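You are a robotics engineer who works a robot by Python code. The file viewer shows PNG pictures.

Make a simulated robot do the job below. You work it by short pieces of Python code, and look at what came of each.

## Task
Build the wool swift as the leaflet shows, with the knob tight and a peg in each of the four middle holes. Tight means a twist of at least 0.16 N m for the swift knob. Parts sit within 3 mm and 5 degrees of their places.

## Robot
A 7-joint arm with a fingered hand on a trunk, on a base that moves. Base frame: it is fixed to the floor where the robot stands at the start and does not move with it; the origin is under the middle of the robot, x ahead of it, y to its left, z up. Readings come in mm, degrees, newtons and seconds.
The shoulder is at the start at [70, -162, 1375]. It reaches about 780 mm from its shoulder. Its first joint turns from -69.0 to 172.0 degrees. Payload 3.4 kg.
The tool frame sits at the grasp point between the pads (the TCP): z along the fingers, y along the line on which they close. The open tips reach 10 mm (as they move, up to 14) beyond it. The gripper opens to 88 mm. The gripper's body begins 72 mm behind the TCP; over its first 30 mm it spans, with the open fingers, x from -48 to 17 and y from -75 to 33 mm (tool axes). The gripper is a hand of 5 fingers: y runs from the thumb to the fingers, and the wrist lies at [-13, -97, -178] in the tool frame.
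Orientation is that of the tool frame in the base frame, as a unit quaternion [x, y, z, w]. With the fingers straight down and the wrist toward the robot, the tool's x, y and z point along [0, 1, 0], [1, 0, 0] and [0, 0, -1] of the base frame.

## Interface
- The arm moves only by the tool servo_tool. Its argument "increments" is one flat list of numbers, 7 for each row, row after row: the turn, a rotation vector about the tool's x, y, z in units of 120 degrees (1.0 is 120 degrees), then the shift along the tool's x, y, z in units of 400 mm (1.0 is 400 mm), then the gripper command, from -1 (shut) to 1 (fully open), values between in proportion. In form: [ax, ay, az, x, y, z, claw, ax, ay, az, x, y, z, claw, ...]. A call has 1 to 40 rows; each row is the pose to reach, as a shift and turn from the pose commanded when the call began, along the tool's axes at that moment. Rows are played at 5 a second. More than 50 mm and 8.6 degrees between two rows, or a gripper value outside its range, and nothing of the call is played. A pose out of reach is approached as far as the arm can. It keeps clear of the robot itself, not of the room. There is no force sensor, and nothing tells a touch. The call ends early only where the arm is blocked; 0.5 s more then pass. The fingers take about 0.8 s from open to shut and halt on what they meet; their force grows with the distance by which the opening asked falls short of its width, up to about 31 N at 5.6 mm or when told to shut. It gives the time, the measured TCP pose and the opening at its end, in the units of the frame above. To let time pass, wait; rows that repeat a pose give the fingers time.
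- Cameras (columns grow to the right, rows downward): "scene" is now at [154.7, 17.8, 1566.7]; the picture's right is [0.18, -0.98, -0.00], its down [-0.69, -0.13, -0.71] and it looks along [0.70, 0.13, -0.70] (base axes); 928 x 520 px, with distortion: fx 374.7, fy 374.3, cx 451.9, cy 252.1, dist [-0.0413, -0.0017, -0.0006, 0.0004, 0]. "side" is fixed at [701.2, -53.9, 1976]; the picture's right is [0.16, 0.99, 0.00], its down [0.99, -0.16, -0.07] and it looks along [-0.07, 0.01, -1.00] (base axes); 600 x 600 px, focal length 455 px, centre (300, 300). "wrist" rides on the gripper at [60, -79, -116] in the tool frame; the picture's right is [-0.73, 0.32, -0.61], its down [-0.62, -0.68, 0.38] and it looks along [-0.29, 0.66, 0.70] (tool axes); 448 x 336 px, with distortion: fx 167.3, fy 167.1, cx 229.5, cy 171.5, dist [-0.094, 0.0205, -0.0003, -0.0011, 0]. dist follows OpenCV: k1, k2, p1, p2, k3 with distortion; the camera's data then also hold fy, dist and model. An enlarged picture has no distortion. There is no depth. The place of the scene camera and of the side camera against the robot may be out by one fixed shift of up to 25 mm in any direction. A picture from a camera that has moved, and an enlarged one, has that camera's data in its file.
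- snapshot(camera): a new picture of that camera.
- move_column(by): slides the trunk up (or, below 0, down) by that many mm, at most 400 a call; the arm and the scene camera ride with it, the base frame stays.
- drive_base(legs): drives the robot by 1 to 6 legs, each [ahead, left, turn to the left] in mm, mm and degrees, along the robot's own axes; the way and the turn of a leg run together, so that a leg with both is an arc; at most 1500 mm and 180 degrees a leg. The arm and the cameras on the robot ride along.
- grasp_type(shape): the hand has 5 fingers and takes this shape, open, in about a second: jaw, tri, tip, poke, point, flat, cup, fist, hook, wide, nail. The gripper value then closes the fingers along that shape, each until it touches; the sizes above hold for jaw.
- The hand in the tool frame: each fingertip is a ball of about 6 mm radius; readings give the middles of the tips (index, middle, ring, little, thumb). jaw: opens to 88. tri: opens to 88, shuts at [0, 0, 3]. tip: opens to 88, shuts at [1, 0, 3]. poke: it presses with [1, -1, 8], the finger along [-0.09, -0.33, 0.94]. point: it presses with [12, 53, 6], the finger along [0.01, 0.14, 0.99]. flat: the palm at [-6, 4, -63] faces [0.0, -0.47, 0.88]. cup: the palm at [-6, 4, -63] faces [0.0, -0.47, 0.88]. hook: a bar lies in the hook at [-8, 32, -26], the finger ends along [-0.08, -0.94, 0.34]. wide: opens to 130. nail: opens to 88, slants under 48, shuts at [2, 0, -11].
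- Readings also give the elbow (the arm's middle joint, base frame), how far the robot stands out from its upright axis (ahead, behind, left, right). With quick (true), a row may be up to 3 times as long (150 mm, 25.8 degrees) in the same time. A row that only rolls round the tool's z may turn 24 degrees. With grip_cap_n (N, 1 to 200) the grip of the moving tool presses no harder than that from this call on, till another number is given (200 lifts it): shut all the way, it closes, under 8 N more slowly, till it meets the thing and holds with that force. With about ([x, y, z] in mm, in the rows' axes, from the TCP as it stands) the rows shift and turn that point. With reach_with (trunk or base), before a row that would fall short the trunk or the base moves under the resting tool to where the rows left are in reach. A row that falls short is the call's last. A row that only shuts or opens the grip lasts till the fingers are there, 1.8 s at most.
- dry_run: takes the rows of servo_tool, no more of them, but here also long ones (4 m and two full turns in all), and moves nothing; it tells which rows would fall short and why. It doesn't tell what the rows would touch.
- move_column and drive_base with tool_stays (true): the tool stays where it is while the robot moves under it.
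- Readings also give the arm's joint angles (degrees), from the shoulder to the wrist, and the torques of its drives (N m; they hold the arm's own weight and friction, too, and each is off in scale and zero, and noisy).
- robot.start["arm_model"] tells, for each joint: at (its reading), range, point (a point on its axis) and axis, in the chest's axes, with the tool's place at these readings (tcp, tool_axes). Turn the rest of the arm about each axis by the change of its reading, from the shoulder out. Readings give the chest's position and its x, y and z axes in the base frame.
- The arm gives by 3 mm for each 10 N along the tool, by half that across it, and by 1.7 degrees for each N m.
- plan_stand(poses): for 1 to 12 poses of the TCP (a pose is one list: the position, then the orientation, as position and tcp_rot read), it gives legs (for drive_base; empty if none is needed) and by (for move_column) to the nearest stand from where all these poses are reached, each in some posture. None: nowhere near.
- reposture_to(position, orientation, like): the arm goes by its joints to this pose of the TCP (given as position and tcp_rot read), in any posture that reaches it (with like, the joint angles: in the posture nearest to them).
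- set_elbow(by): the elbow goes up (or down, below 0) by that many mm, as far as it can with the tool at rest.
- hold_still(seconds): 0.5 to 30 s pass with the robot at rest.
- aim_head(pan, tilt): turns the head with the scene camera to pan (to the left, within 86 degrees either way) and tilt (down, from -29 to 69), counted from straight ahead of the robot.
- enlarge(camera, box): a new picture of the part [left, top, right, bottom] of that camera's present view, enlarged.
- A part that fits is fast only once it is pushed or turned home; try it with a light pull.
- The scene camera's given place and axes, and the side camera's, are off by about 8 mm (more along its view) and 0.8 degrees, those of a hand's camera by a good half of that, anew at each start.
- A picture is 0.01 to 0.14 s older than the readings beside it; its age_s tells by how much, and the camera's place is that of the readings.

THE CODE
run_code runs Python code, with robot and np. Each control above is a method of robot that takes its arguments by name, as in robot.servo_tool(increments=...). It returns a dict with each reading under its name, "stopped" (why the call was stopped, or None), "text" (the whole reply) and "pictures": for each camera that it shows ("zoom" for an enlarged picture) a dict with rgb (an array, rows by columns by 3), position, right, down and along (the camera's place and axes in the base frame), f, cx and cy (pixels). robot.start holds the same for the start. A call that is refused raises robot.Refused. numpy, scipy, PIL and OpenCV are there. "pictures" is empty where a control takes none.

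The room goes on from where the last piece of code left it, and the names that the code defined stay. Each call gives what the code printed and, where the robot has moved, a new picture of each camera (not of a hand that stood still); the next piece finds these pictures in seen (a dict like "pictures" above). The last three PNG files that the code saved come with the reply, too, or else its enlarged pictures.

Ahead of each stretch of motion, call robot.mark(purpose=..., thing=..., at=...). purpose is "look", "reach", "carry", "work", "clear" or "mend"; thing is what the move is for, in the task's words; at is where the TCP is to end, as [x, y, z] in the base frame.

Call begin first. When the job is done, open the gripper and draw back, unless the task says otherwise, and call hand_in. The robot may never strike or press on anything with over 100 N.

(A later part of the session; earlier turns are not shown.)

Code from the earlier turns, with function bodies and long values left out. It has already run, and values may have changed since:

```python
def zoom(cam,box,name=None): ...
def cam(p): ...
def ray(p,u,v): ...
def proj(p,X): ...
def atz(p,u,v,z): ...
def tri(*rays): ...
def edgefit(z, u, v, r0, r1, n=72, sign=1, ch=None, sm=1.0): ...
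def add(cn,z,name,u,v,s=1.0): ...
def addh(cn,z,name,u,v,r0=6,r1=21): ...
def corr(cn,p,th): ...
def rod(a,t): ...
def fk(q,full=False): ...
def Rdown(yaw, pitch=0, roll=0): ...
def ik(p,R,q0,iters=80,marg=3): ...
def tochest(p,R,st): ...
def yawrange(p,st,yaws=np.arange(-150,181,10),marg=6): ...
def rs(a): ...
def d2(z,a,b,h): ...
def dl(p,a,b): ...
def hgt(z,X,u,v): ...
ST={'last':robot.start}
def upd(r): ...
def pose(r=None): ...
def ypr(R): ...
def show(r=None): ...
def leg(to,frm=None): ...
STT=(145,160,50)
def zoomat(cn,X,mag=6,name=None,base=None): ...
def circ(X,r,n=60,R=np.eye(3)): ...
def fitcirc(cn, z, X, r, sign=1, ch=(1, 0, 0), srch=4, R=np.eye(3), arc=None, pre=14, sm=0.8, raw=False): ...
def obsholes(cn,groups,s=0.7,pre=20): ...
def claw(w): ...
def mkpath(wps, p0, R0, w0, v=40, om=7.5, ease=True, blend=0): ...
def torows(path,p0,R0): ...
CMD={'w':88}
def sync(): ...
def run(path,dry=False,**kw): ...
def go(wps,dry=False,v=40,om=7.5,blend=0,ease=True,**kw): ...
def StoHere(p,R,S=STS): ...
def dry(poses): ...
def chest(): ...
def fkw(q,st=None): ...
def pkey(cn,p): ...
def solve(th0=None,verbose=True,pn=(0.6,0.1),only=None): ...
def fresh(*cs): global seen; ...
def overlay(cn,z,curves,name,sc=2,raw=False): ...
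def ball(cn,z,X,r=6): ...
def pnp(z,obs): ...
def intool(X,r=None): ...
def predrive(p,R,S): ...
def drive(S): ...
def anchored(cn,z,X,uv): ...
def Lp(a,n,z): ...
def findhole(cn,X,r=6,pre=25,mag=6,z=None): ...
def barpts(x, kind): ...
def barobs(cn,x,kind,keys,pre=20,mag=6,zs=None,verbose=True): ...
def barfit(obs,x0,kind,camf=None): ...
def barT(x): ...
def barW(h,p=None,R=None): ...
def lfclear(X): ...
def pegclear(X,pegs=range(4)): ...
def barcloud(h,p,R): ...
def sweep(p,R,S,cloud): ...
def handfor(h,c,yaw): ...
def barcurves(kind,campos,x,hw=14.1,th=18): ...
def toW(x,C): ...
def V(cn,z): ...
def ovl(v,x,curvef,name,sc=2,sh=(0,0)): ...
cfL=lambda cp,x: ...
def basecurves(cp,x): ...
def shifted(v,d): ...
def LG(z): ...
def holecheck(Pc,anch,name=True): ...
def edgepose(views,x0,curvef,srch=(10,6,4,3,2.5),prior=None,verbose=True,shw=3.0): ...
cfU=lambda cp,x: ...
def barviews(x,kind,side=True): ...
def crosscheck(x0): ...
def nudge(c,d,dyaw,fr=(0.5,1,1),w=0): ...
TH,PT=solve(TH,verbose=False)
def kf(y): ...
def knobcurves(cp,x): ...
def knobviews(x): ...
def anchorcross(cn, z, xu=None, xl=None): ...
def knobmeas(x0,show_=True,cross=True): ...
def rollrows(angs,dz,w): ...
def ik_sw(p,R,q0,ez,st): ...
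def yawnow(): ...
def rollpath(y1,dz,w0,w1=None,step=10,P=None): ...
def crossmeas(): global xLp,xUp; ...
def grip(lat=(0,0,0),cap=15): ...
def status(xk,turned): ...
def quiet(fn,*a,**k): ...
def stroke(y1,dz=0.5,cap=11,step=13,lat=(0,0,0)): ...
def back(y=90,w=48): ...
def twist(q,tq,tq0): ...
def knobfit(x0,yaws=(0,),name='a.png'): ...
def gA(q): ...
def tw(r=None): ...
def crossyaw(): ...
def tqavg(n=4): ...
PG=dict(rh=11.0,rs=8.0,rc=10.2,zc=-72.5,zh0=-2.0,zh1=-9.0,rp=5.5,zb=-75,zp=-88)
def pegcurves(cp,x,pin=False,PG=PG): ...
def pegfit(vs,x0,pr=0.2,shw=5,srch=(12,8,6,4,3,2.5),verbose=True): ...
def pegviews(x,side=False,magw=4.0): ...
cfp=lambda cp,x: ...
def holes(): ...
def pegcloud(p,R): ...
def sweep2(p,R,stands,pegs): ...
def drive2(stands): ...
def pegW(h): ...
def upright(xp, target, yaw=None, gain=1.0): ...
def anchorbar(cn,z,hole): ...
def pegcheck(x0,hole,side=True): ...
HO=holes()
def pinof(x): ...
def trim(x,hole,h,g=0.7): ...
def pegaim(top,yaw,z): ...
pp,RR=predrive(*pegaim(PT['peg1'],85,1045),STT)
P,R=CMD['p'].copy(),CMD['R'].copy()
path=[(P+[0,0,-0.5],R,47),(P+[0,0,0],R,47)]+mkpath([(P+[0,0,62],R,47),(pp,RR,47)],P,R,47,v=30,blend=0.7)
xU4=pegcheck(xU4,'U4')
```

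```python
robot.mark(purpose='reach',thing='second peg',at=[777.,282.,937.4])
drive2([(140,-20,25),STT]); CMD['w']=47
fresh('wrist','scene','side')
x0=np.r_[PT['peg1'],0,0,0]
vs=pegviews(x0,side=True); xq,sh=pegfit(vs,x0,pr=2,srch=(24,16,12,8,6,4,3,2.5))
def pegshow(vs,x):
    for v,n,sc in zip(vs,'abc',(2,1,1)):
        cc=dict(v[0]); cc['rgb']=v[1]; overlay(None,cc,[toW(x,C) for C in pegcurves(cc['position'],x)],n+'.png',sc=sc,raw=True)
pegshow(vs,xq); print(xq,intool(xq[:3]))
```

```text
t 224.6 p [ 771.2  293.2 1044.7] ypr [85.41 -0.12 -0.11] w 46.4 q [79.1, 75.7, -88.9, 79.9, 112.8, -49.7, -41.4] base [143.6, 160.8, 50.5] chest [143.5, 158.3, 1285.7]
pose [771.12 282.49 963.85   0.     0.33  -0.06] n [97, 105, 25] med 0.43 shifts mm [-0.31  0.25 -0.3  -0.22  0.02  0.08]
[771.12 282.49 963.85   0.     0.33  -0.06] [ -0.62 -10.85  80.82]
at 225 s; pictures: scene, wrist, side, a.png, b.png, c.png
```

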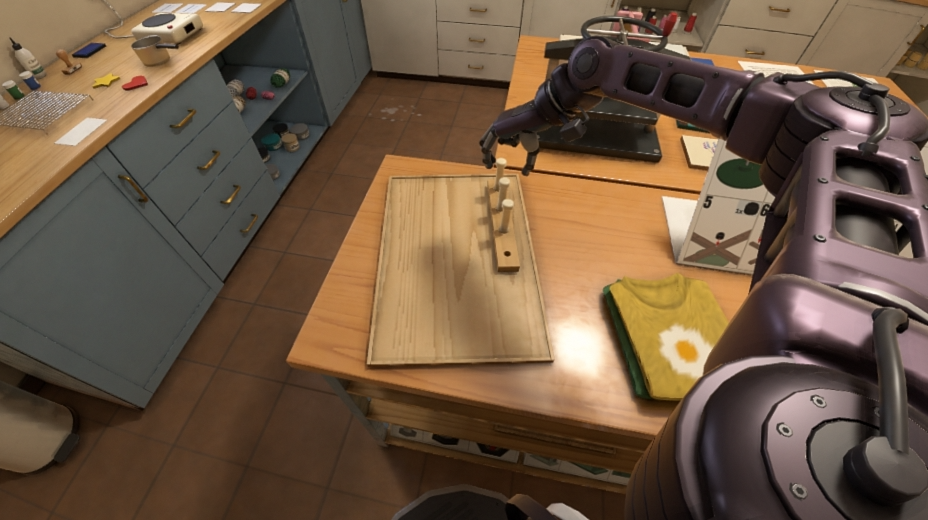

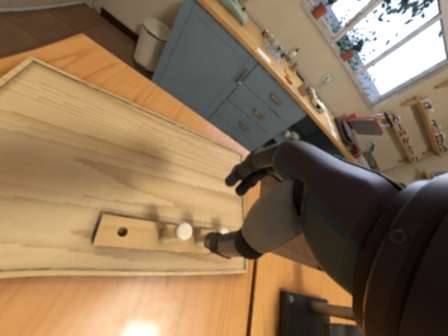

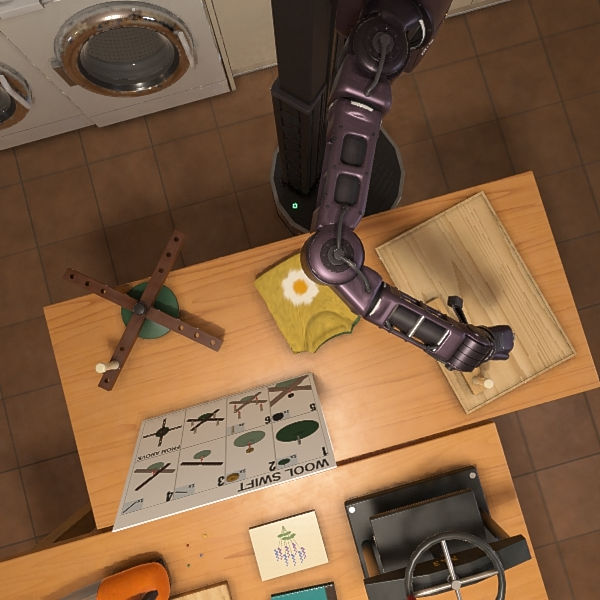

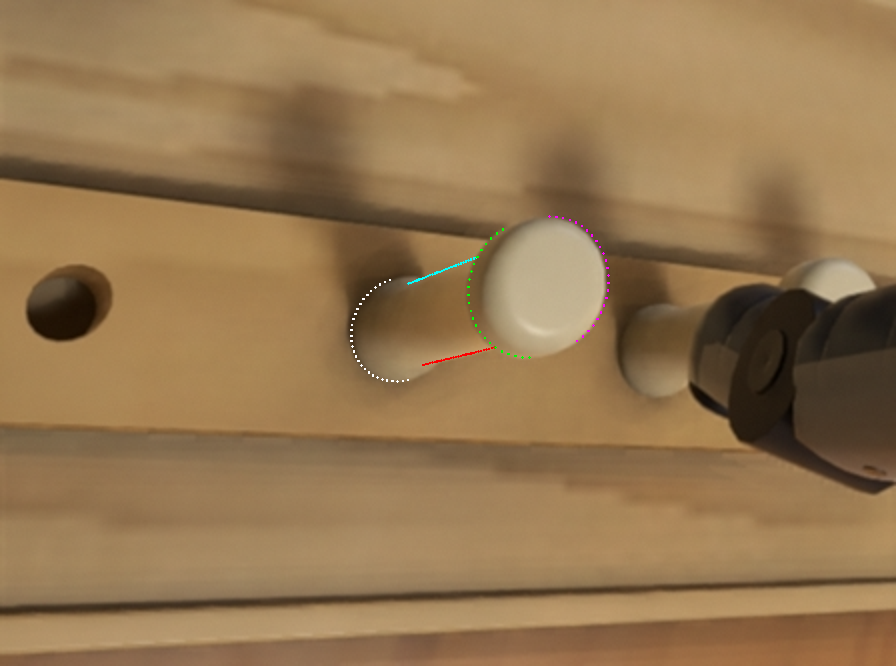

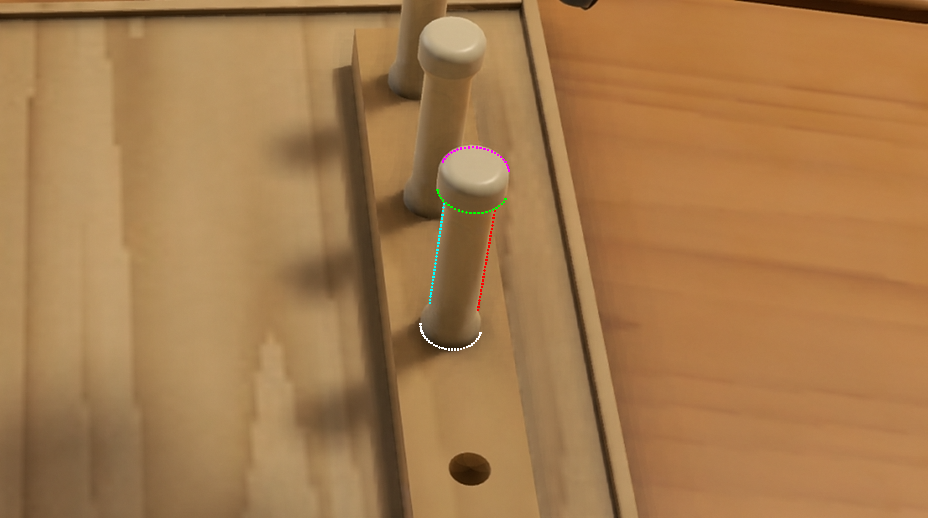

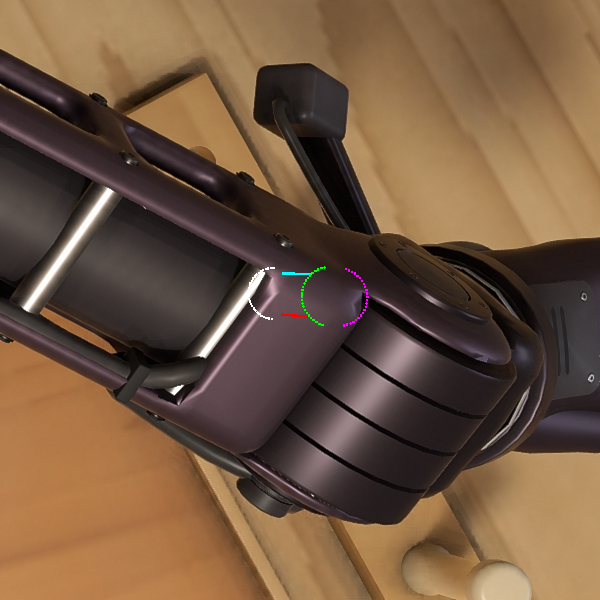

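```python
xq,sh=pegfit(vs[:2],xq,pr=2)
def pegaim(top,yaw,z):
    R=Rdown(yaw); p=np.array(top,float)-R@np.array([2.5,-4.8,0]); p[2]=z; return p,R
pg,Rg=pegaim(xq[:3],85,xq[2]-26.3); print(pg)
path=mkpath([(np.r_[pg[:2],990],Rg,47),(pg,Rg,47)],CMD['p'],CMD['R'],47,v=26)
run(path,dry=True)
run(path)
fresh('wrist','scene')
vs=pegviews(xq); xq2,sh=pegfit(vs,xq,pr=2); pegshow(vs,xq2); print(xq2,intool(xq2[:3]),intool(pinof(xq2)))
```

```text
pose [770.95 282.47 964.1    0.     0.43  -0.1 ] n [93, 105] med 0.4 shifts mm [-0.23  0.32 -0.33 -0.23]
[773.86 287.03 937.8 ]
6 rows: every row is in reach
fingertips at the last pose, as now bent (base frame): [[769.0, 317.0, 935.0], [784.0, 315.0, 935.0], [794.0, 279.0, 984.0], [804.0, 277.0, 990.0], [771.0, 257.0, 936.0]]
t 226.7 p [774.5 289.3 937.7] ypr [84.96 -0.23  0.01] w 46.4 q [62.8, 69.3, -87.3, 69.3, 122.5, -38.3, -56.2] base [143.6, 160.9, 50.5] chest [143.5, 157.8, 1285.7]
  err [ 0.64  2.27 -0.1 ] [ 0.23 -0.01 -0.04] tq [8.75, 4.44, 4.5, -0.21, 0.25, 0.23, 0.02]
pose [771.38 282.77 963.52   0.     0.35  -0.17] n [107, 115] med 0.41 shifts mm [-0.18  0.27 -0.2  -0.21]
[771.38 282.77 963.52   0.     0.35  -0.17] [  2.54  -6.68 -25.85] [ 3.04 -7.34 62.15]
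at 227 s; pictures: scene, wrist, side, a.png, b.png
```

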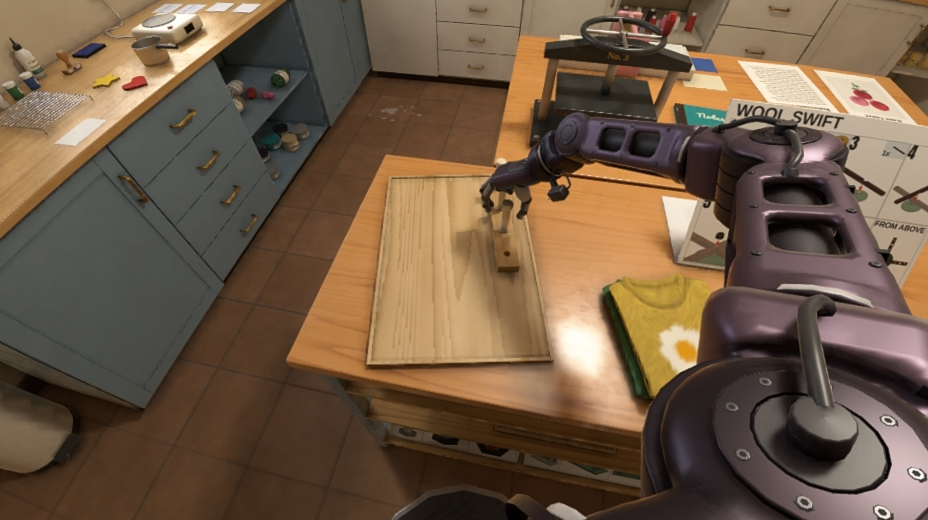

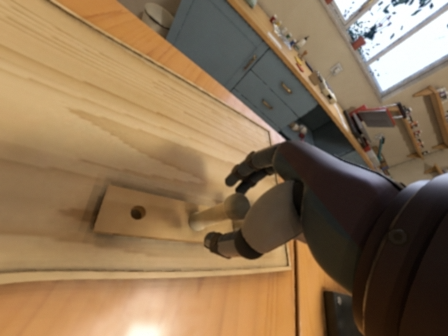

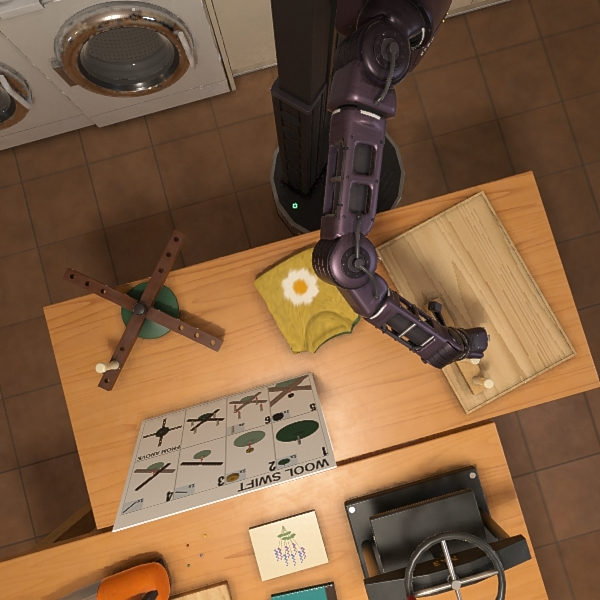

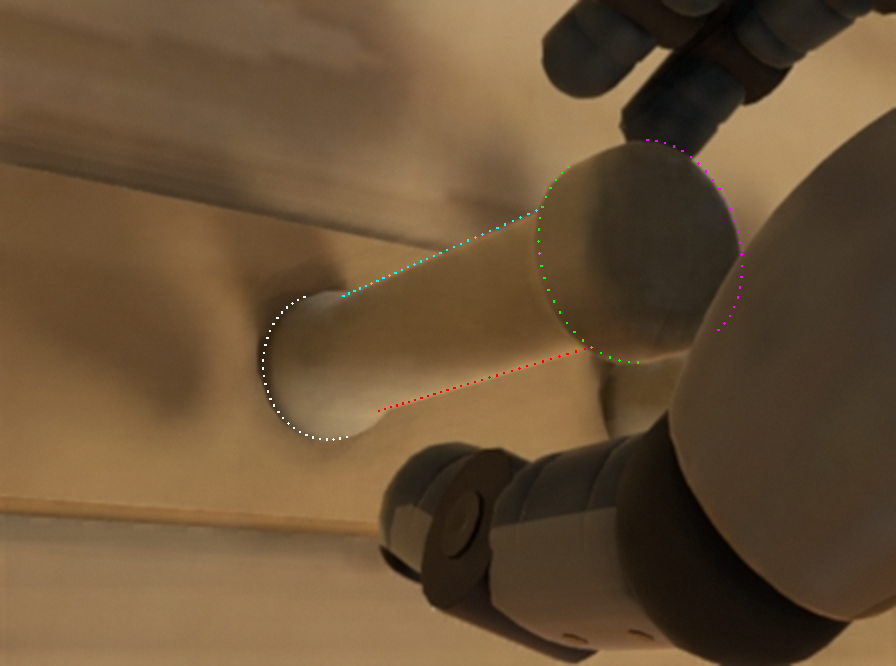

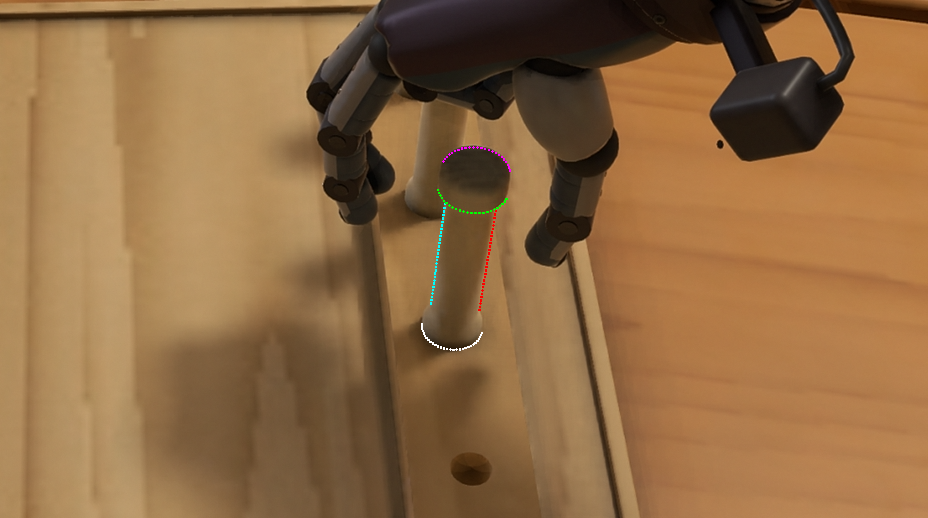

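```python
P,R=CMD['p'].copy(),CMD['R'].copy(); P=P+R@np.array([0,-1.7,0])
run([(P,R,30),(P,R,0),(P,R,0),(P,R,0)],grip_cap_n=12)
fresh('wrist','scene')
vs=pegviews(xq2); xq3,sh=pegfit(vs,xq2,pr=0.2); pegshow(vs,xq3); print(xq3,intool(xq3[:3]),intool(pinof(xq3)))
SL4=(145,-190,0)
for yaw in (25,35,45):
    ph,Rh=pegaim(HO['L4'],yaw,1050); pp,RR=predrive(ph,Rh,SL4); print(yaw,pp,ypr(RR),sweep2(pp,RR,[(140,-20,25),SL4],[2,3]))
```

```text
t 229.2 p [774.5 286.9 936.9] ypr [84.96 -0.23  0.01] w 6.7 q [62.6, 69.4, -87.1, 69.3, 122.7, -38.3, -56.5] base [143.6, 160.9, 50.5] chest [143.5, 157.8, 1285.7]
  err [ 0.79  1.56 -0.9 ] [ 0.23 -0.01 -0.04] tq [8.2, 4.94, 4.12, -0.02, 0.25, 0.29, 0.03]
pose [770.07 286.06 963.55   0.    -2.54  -1.92] n [108, 90] med 0.44 shifts mm [-0.04  0.13 -0.15 -0.06]
[770.07 286.06 963.55   0.    -2.54  -1.92] [  4.34  -1.12 -26.66] [ 0.19 -4.06 61.2 ]
25 [ 658.03  240.91 1050.  ] [75.5  0.   0. ] [181.11 162.85  53.09]
35 [ 657.27  241.48 1050.  ] [85.5  0.   0. ] [181.57 163.12  53.09]
45 [ 656.43  241.91 1050.  ] [95.5  0.   0. ] [182.38 163.8   53.09]
at 229 s; pictures: scene, wrist, side, a.png, b.png
```

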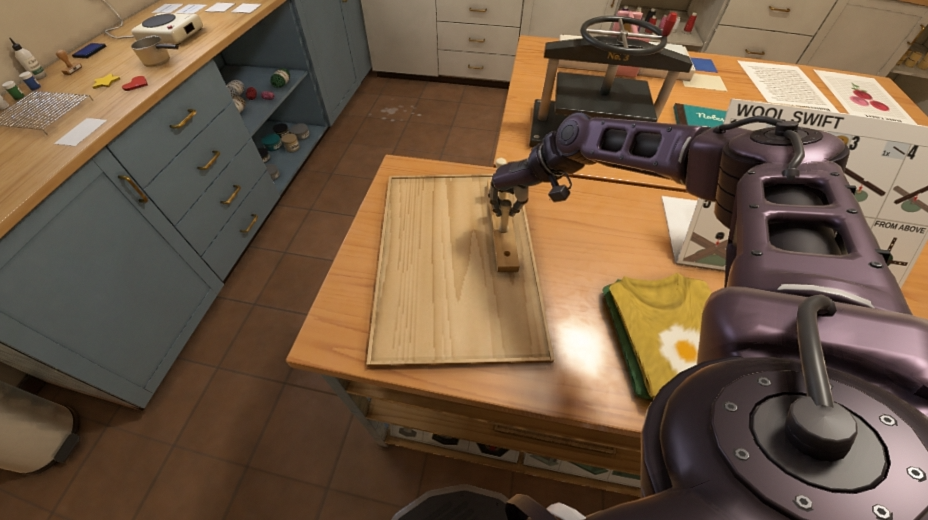

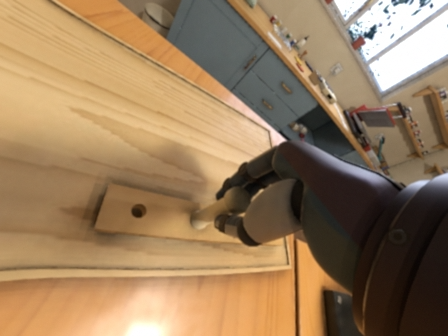

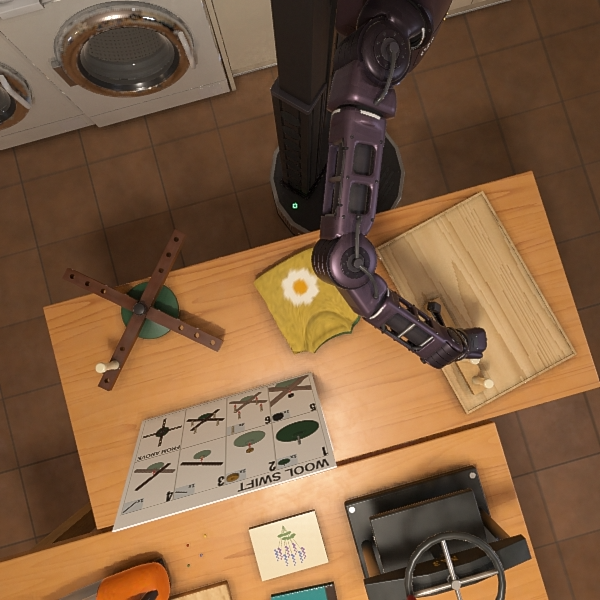

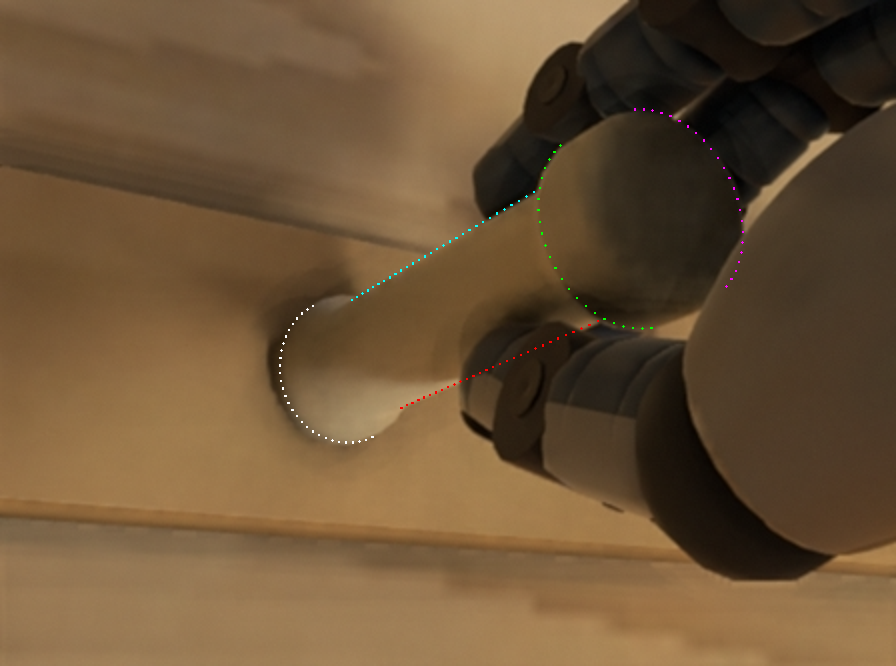

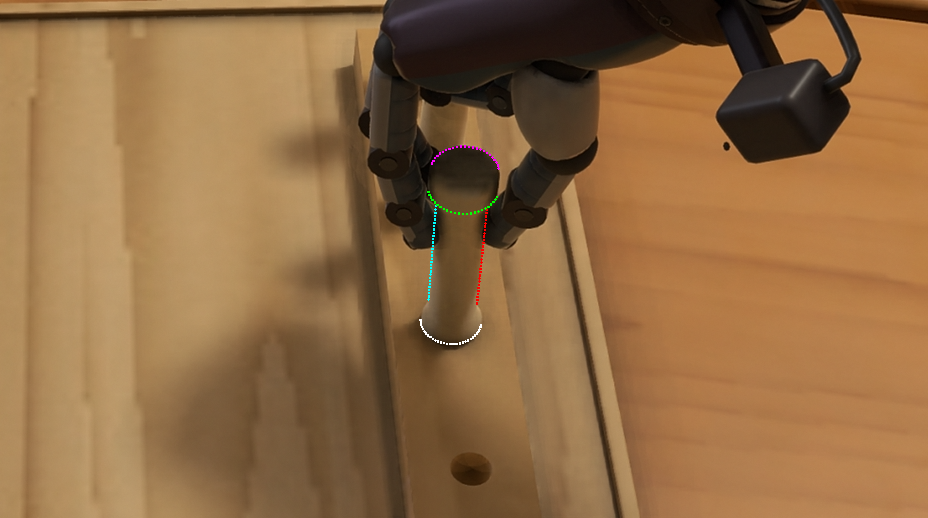

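```python
robot.mark(purpose='carry',thing='second peg',at=[533.,-535.,971.5])
h0=barT(xq3)
P,R=CMD['p'].copy(),CMD['R'].copy(); d=np.array([1.2,-1.6,0])
run([(P+d+[0,0,z],R,0) for z in (1,5,10,16,24)],grip_cap_n=12)
fresh('wrist','scene')
x=pegW(h0); vs=pegviews(x); xq4,sh=edgepose(vs,x,cfp,srch=(18,12,8,6,4,3,2.5),prior=np.array([0,0,0,100,.2,.2]),shw=5); pegshow(vs,xq4); print(xq4,intool(xq4[:3]),intool(pinof(xq4)))
```

```text
t 230.8 p [775.1 283.4 960.4] ypr [84.96 -0.23  0.01] w 5.9 q [65.3, 72.0, -86.8, 72.7, 119.8, -40.4, -52.8] base [143.6, 160.9, 50.5] chest [143.6, 157.8, 1285.7]
  err [ 0.19 -0.34 -1.4 ] [ 0.23 -0.01 -0.04] tq [8.18, 4.41, 4.61, 0.17, 0.21, 0.28, 0.08]
pose [768.77 283.02 988.67   0.    -1.92  -2.75] n [107, 106] med 0.45 shifts mm [ 0.05  0.09 -0.08 -0.03]
[768.77 283.02 988.67   0.    -1.92  -2.75] [  6.28  -0.82 -28.27] [ 2.96 -5.12 59.56]
at 231 s; pictures: scene, wrist, side, a.png, b.png
```

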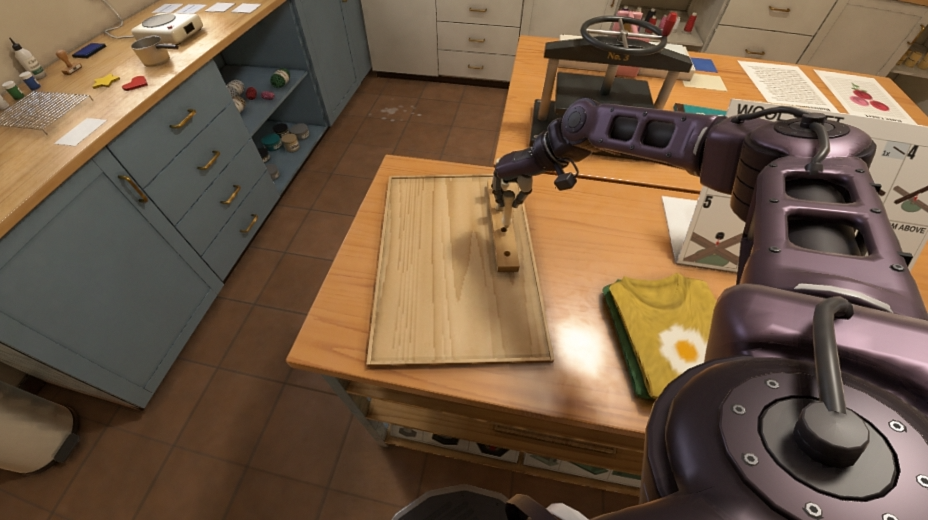

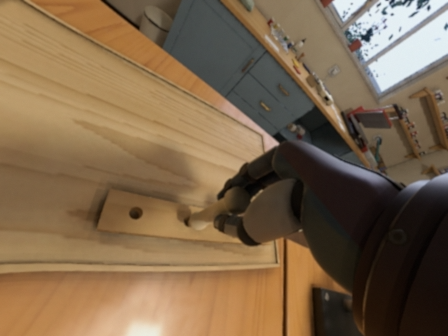

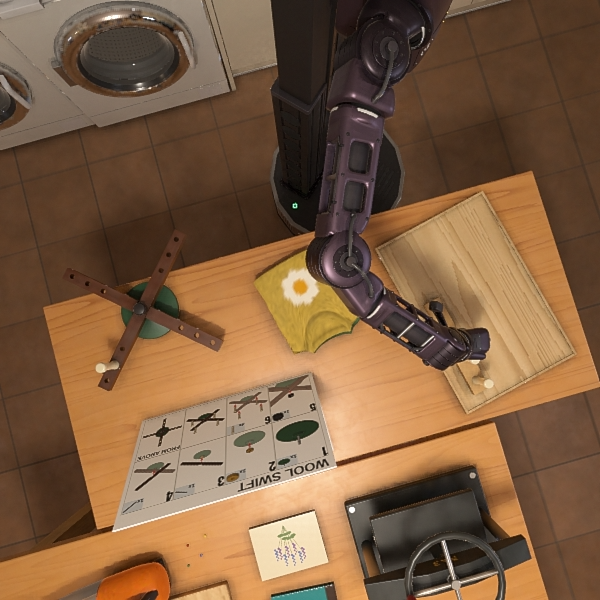

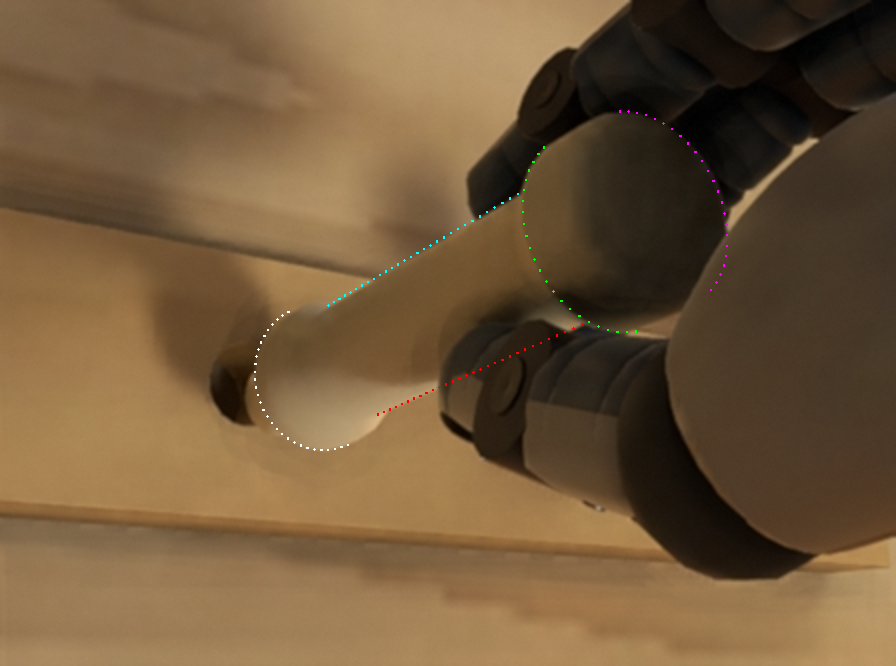

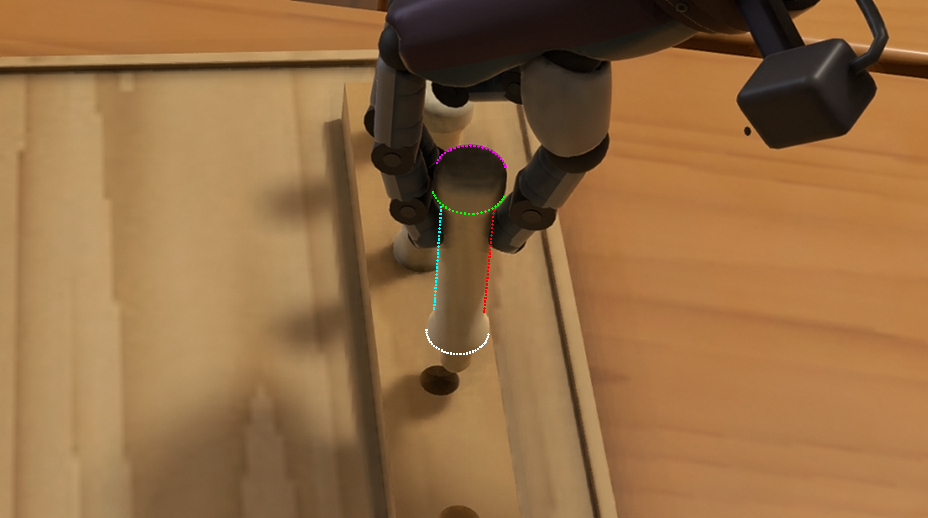

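```python
print(ST['last']['text'][:1500])
h0=barT(xq4)
ph,Rh=pegaim(HO['L4'],35,1035); pp,RR=predrive(ph,Rh,SL4); print(sweep2(pp,RR,[(140,-20,25),SL4],[2,3]))
P,R=CMD['p'].copy(),CMD['R'].copy()
path=mkpath([(P+[-15,-5,30],R,0),(pp,RR,0)],P,R,0,v=26,blend=0.6)
for a in path: print(a[0],pegclear(pegcloud(a[0],a[1]),[2,3]))
run(path,dry=True)
```

```text
time_s: 230.8
position: [775.1, 283.4, 960.4]
tcp_rot: [0.044, 0.999, 0.002, 0.0]
gripper_width: 5.9
shape: tri
fingertips: [[7.3, 8.7, 3.8], [-8.4, 3.8, 2.9], [-20.7, -3.6, -55.4], [-30.2, -4.8, -58.3], [-1.4, -12.3, 1.1]]
joint angles: [65.3, 72.0, -86.8, 72.7, 119.8, -40.4, -52.8]
joint torques: [8.18, 4.41, 4.61, 0.17, 0.21, 0.28, 0.08]
elbow: [601.9, 15.4, 1236.6]
joints allow a turn about the tool's z of: [10.0, -40.0]
trunk travel left (down, up): [-772.0, 168.0]
robot x, y, heading: [143.6, 160.9, 50.5]
stands out: [544.0, 261.0, 261.0, 529.0]
chest position: [143.6, 157.8, 1285.7]
chest axes: [[0.6367, 0.7711, -0.0003], [-0.7711, 0.6367, 0.0012], [0.0011, -0.0006, 1.0]]
head pan, tilt: [-33.0, 52.0]
[174.15 161.54  53.09]
[768.78 281.69 974.07] 36.465973172681544
[754.44 276.72 992.58] 56.66193120673769
[ 733.33  269.09 1002.98] 80.20430223463659
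[ 711.29  261.09 1012.26] 103.72136171891391
[ 689.24  253.09 1021.54] 127.17410490779571
[ 667.19  245.08 1030.82] 150.72456163057595
[ 657.27  241.48 1035.  ] 161.46636126343589
7 rows: every row is in reach
fingertips at the last pose, as now bent (base frame): [[651.0, 251.0, 1031.0], [666.0, 245.0, 1032.0], [678.0, 236.0, 1090.0], [688.0, 235.0, 1094.0], [657.0, 229.0, 1033.0]]
at 231 s; pictures: scene, wrist, side
```

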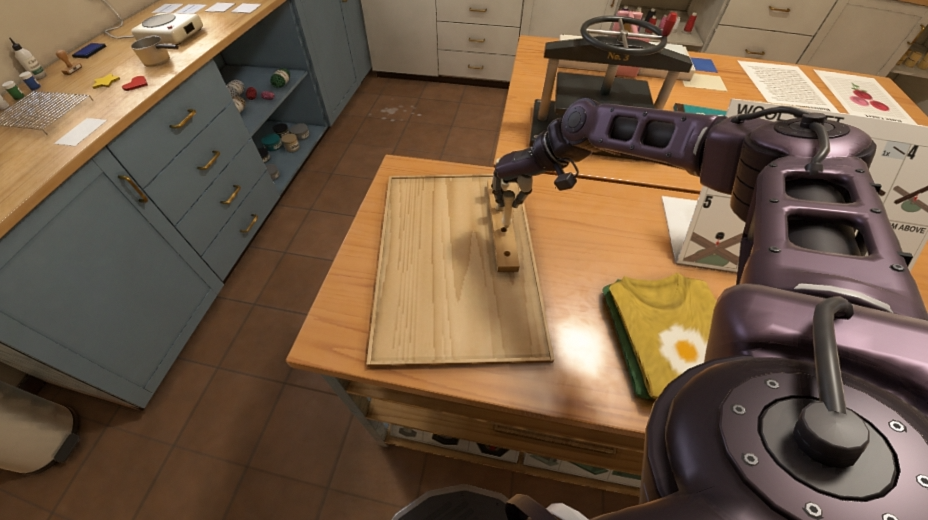

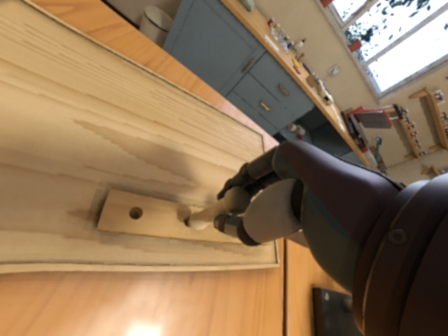

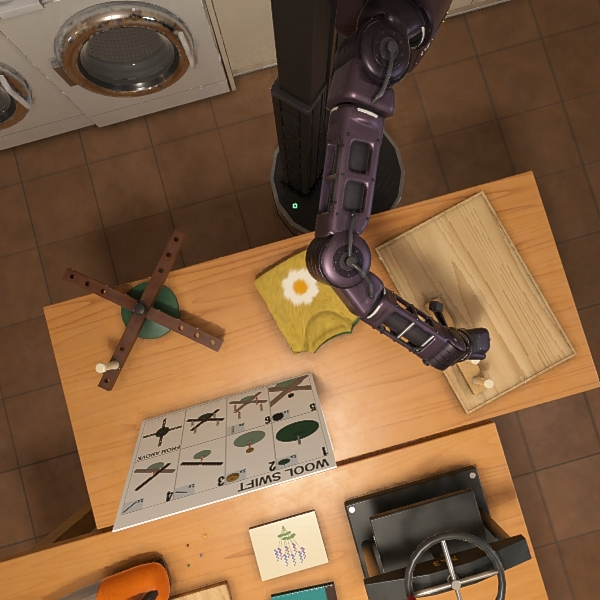

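```python
run(path,grip_cap_n=12)
print(ST['last']['fingertips'])
fresh('wrist','scene')
x=pegW(h0); vs=pegviews(x); xq5,sh=edgepose(vs,x,cfp,srch=(18,12,8,6,4,3,2.5),prior=np.array([0,0,0,100,.2,.2]),shw=5); pegshow(vs,xq5); print(xq5,intool(xq5[:3]),intool(pinof(xq5)),PG)
```

```text
t 232.9 p [ 658.6  241.8 1035.5] ypr [85.41 -0.12 -0.22] w 5.7 q [69.2, 94.4, -85.7, 114.5, 97.7, -38.8, -21.9] base [143.6, 160.9, 50.5] chest [144.1, 159.0, 1286.9]
  err [1.33 0.32 0.5 ] [ 0.11 -0.23 -0.09] tq [3.92, 3.04, 4.7, 0.31, 0.19, 0.46, 0.02]
[[9.3, 7.4, 4.1], [-6.7, 4.7, 3.4], [-20.7, -3.6, -55.4], [-30.2, -4.8, -58.3], [-0.2, -12.8, 1.3]]
pose [ 654.24  242.44 1061.83    0.     -0.46   -3.55] n [124, 116] med 0.46 shifts mm [ 0.07  0.03  0.07 -0.03]
[ 654.24  242.44 1061.83    0.     -0.46   -3.55] [  4.29   0.35 -26.34] [ 3.5  -5.21 61.48] {'rh': 11.0, 'rs': 8.0, 'rc': 10.1, 'zc': -74.2, 'zh0': -1.7, 'zh1': -9.0, 'rp': 5.5, 'zb': -75, 'zp': -88}
at 233 s; pictures: scene, wrist, side, a.png, b.png
```

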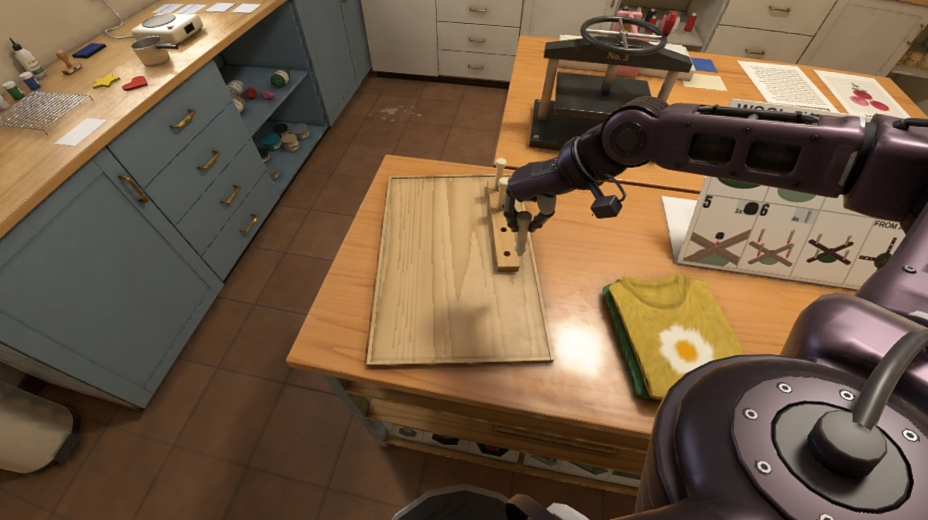

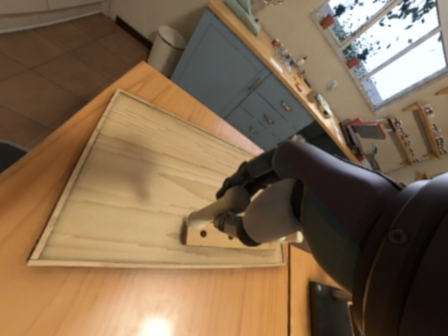

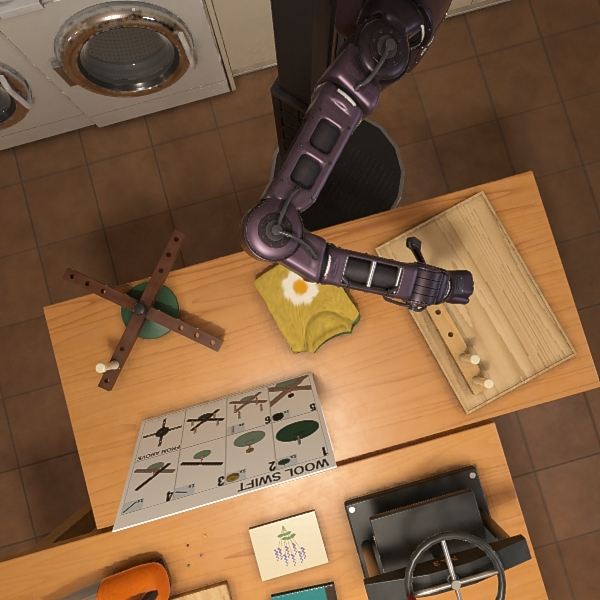

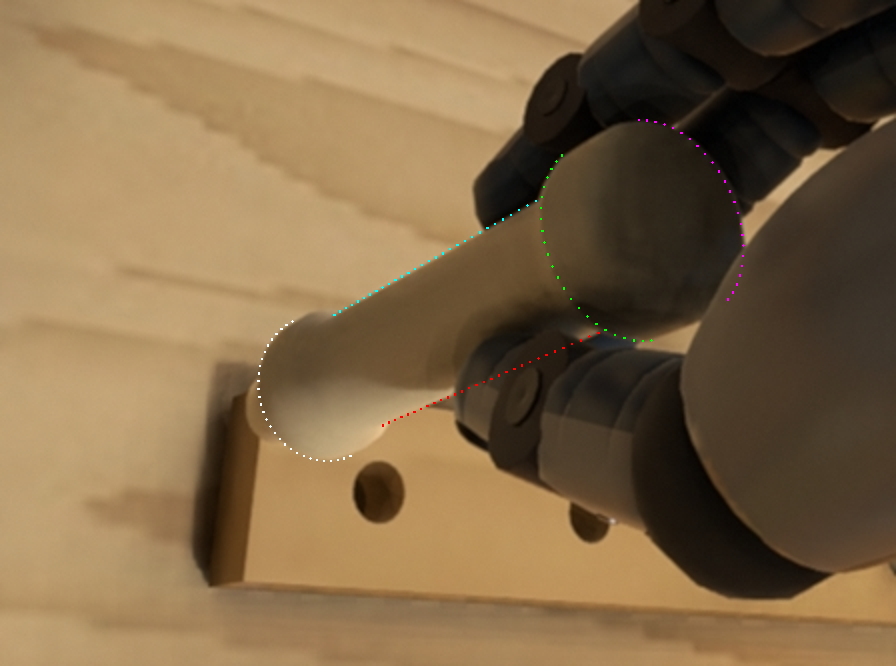

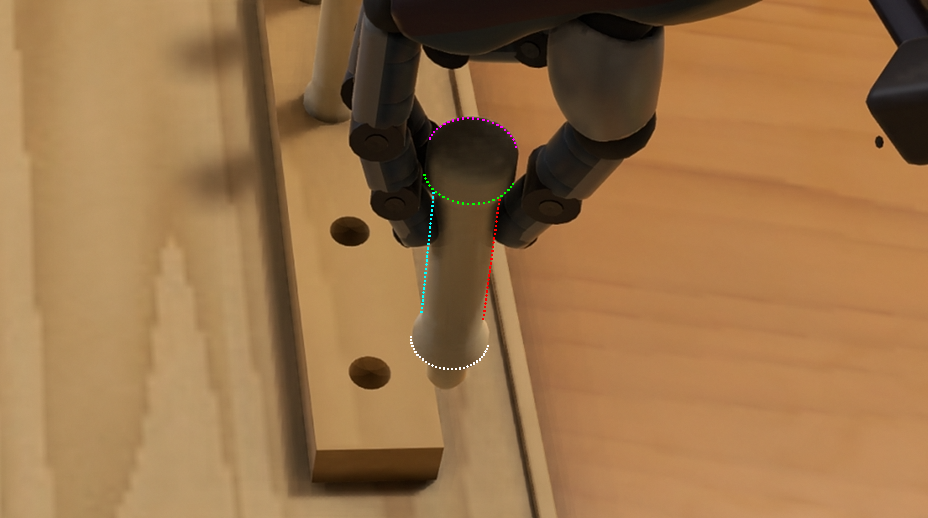

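```python
h0=barT(xq5)
drive2([(140,-20,25),SL4]); CMD['w']=0
fresh('wrist','scene','side')
vsx=crossmeas(); HO=holes(); print(HO)
xq6=pegcheck(pegW(h0),'L4')
```

```text
t 236.4 p [ 528.1 -540.6 1036. ] ypr [34.56 -0.05 -0.1 ] w 6.9 q [69.2, 94.4, -85.7, 114.5, 97.8, -38.9, -21.9] base [143.2, -194.9, -0.6] chest [140.9, -195.0, 1286.8]
pose [ 606.67 -419.39  923.15  -34.07    0.4     0.2 ] n [431, 527] med 0.25 shifts mm [-0.18  0.12 -0.18 -0.06]
pose [ 606.36 -419.27  923.59 -123.73   -0.08    0.96] n [563, 531] med 0.25 shifts mm [-0.09  0.06 -0.08 -0.02]
{'U4': array([ 722.64, -497.81,  922.17]), 'L4': array([ 528.62, -535.7 ,  923.79]), 'U1': array([ 490.7 , -340.96,  924.13]), 'L1': array([ 684.1 , -302.83,  923.39])}
pose [ 525.34 -538.83 1062.41   -0.      0.74   -2.41] n [115, 128, 93] med 0.4 shifts mm [ 0.21  0.16 -0.02  0.26  0.01  0.08]
anchors [ 1.02  0.67  1.18  0.01 -0.06  0.03  0.09  0.24 -0.01] 
PIN-hole [-4.42 -6.84 50.7 ] tilt [ 0.74 -2.41] in tool [  2.98  -1.25 -26.41] [ 0.72 -4.36 61.5 ]
at 236 s; pictures: scene, wrist, side, a.png, b.png, c.png
```

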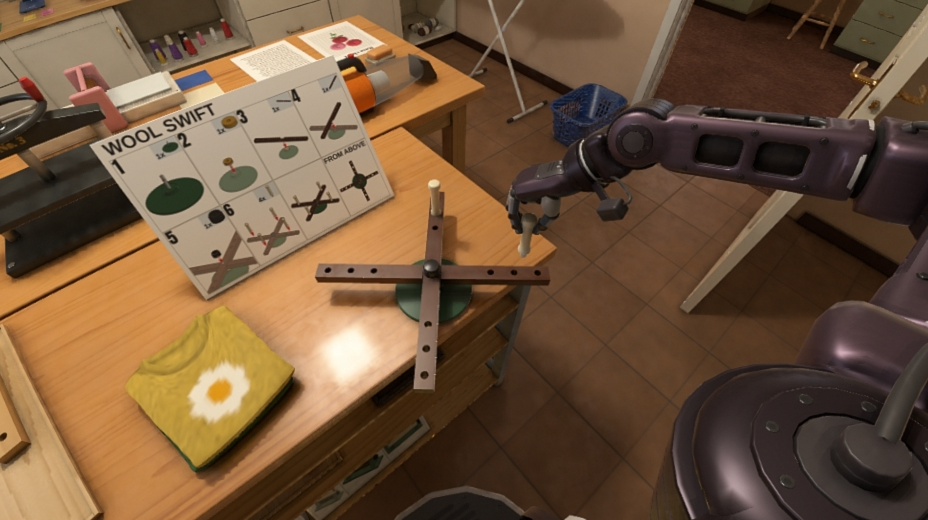

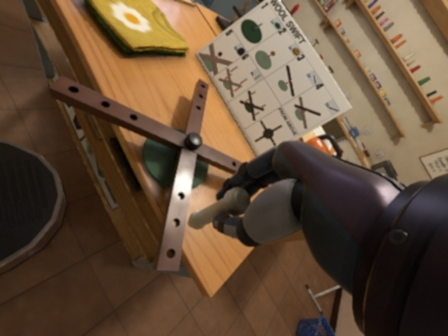

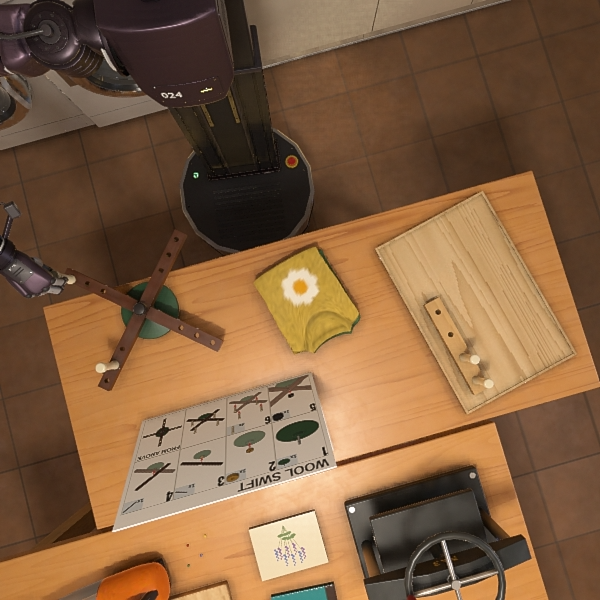

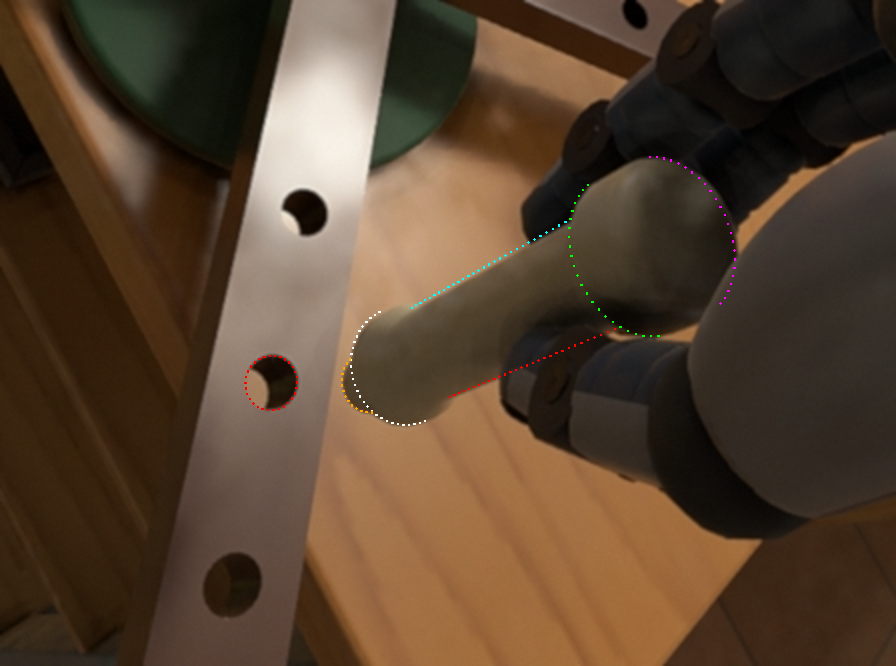

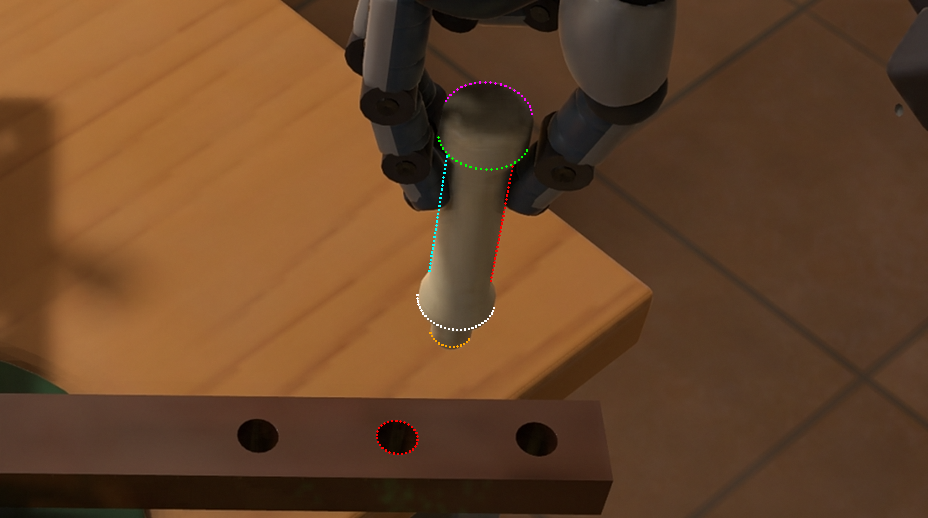

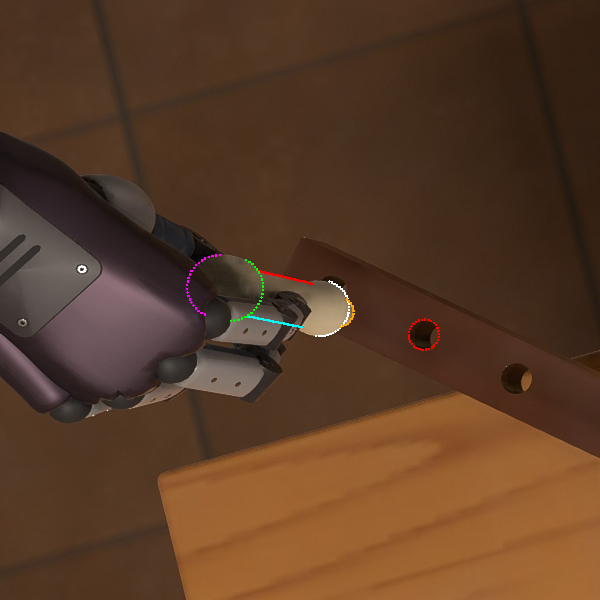

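```python
h0=barT(xq6)
Pn,Rn=upright(xq6,HO['L4']+[0,0,5.0])
path=mkpath([(Pn+[0,0,12],Rn,0),(Pn,Rn,0)],CMD['p'],CMD['R'],0,v=14,om=2)
run(path,grip_cap_n=12)
xq7=pegcheck(pegW(h0),'L4')
```

```text
t 237.8 p [ 533.9 -537.   991.4] ypr [34.54 -2.13  1.38] w 5.6 q [64.4, 91.1, -90.1, 110.2, 101.3, -29.2, -28.0] base [143.2, -195.0, -0.6] chest [141.0, -195.4, 1286.8]
  err [ 2.17 -0.65  1.03] [-0.02 -0.13 -0.  ] tq [4.06, 4.93, 4.35, 0.61, 0.15, 0.55, -0.01]
pose [ 530.6  -536.16 1015.95    0.      1.08    0.21] n [108, 131, 56] med 0.41 shifts mm [ 0.04 -0.01  0.36  0.04  0.2   0.21]
anchors [-0.29  0.95 -0.07  0.07 -0.03  0.06  2.08  3.13 -0.13] 
PIN-hole [ 0.31 -0.13  4.18] tilt [1.08 0.21] in tool [  3.16  -1.33 -24.55] [ 2.26 -5.78 63.34]
at 238 s; pictures: scene, wrist, side, a.png, b.png, c.png
```

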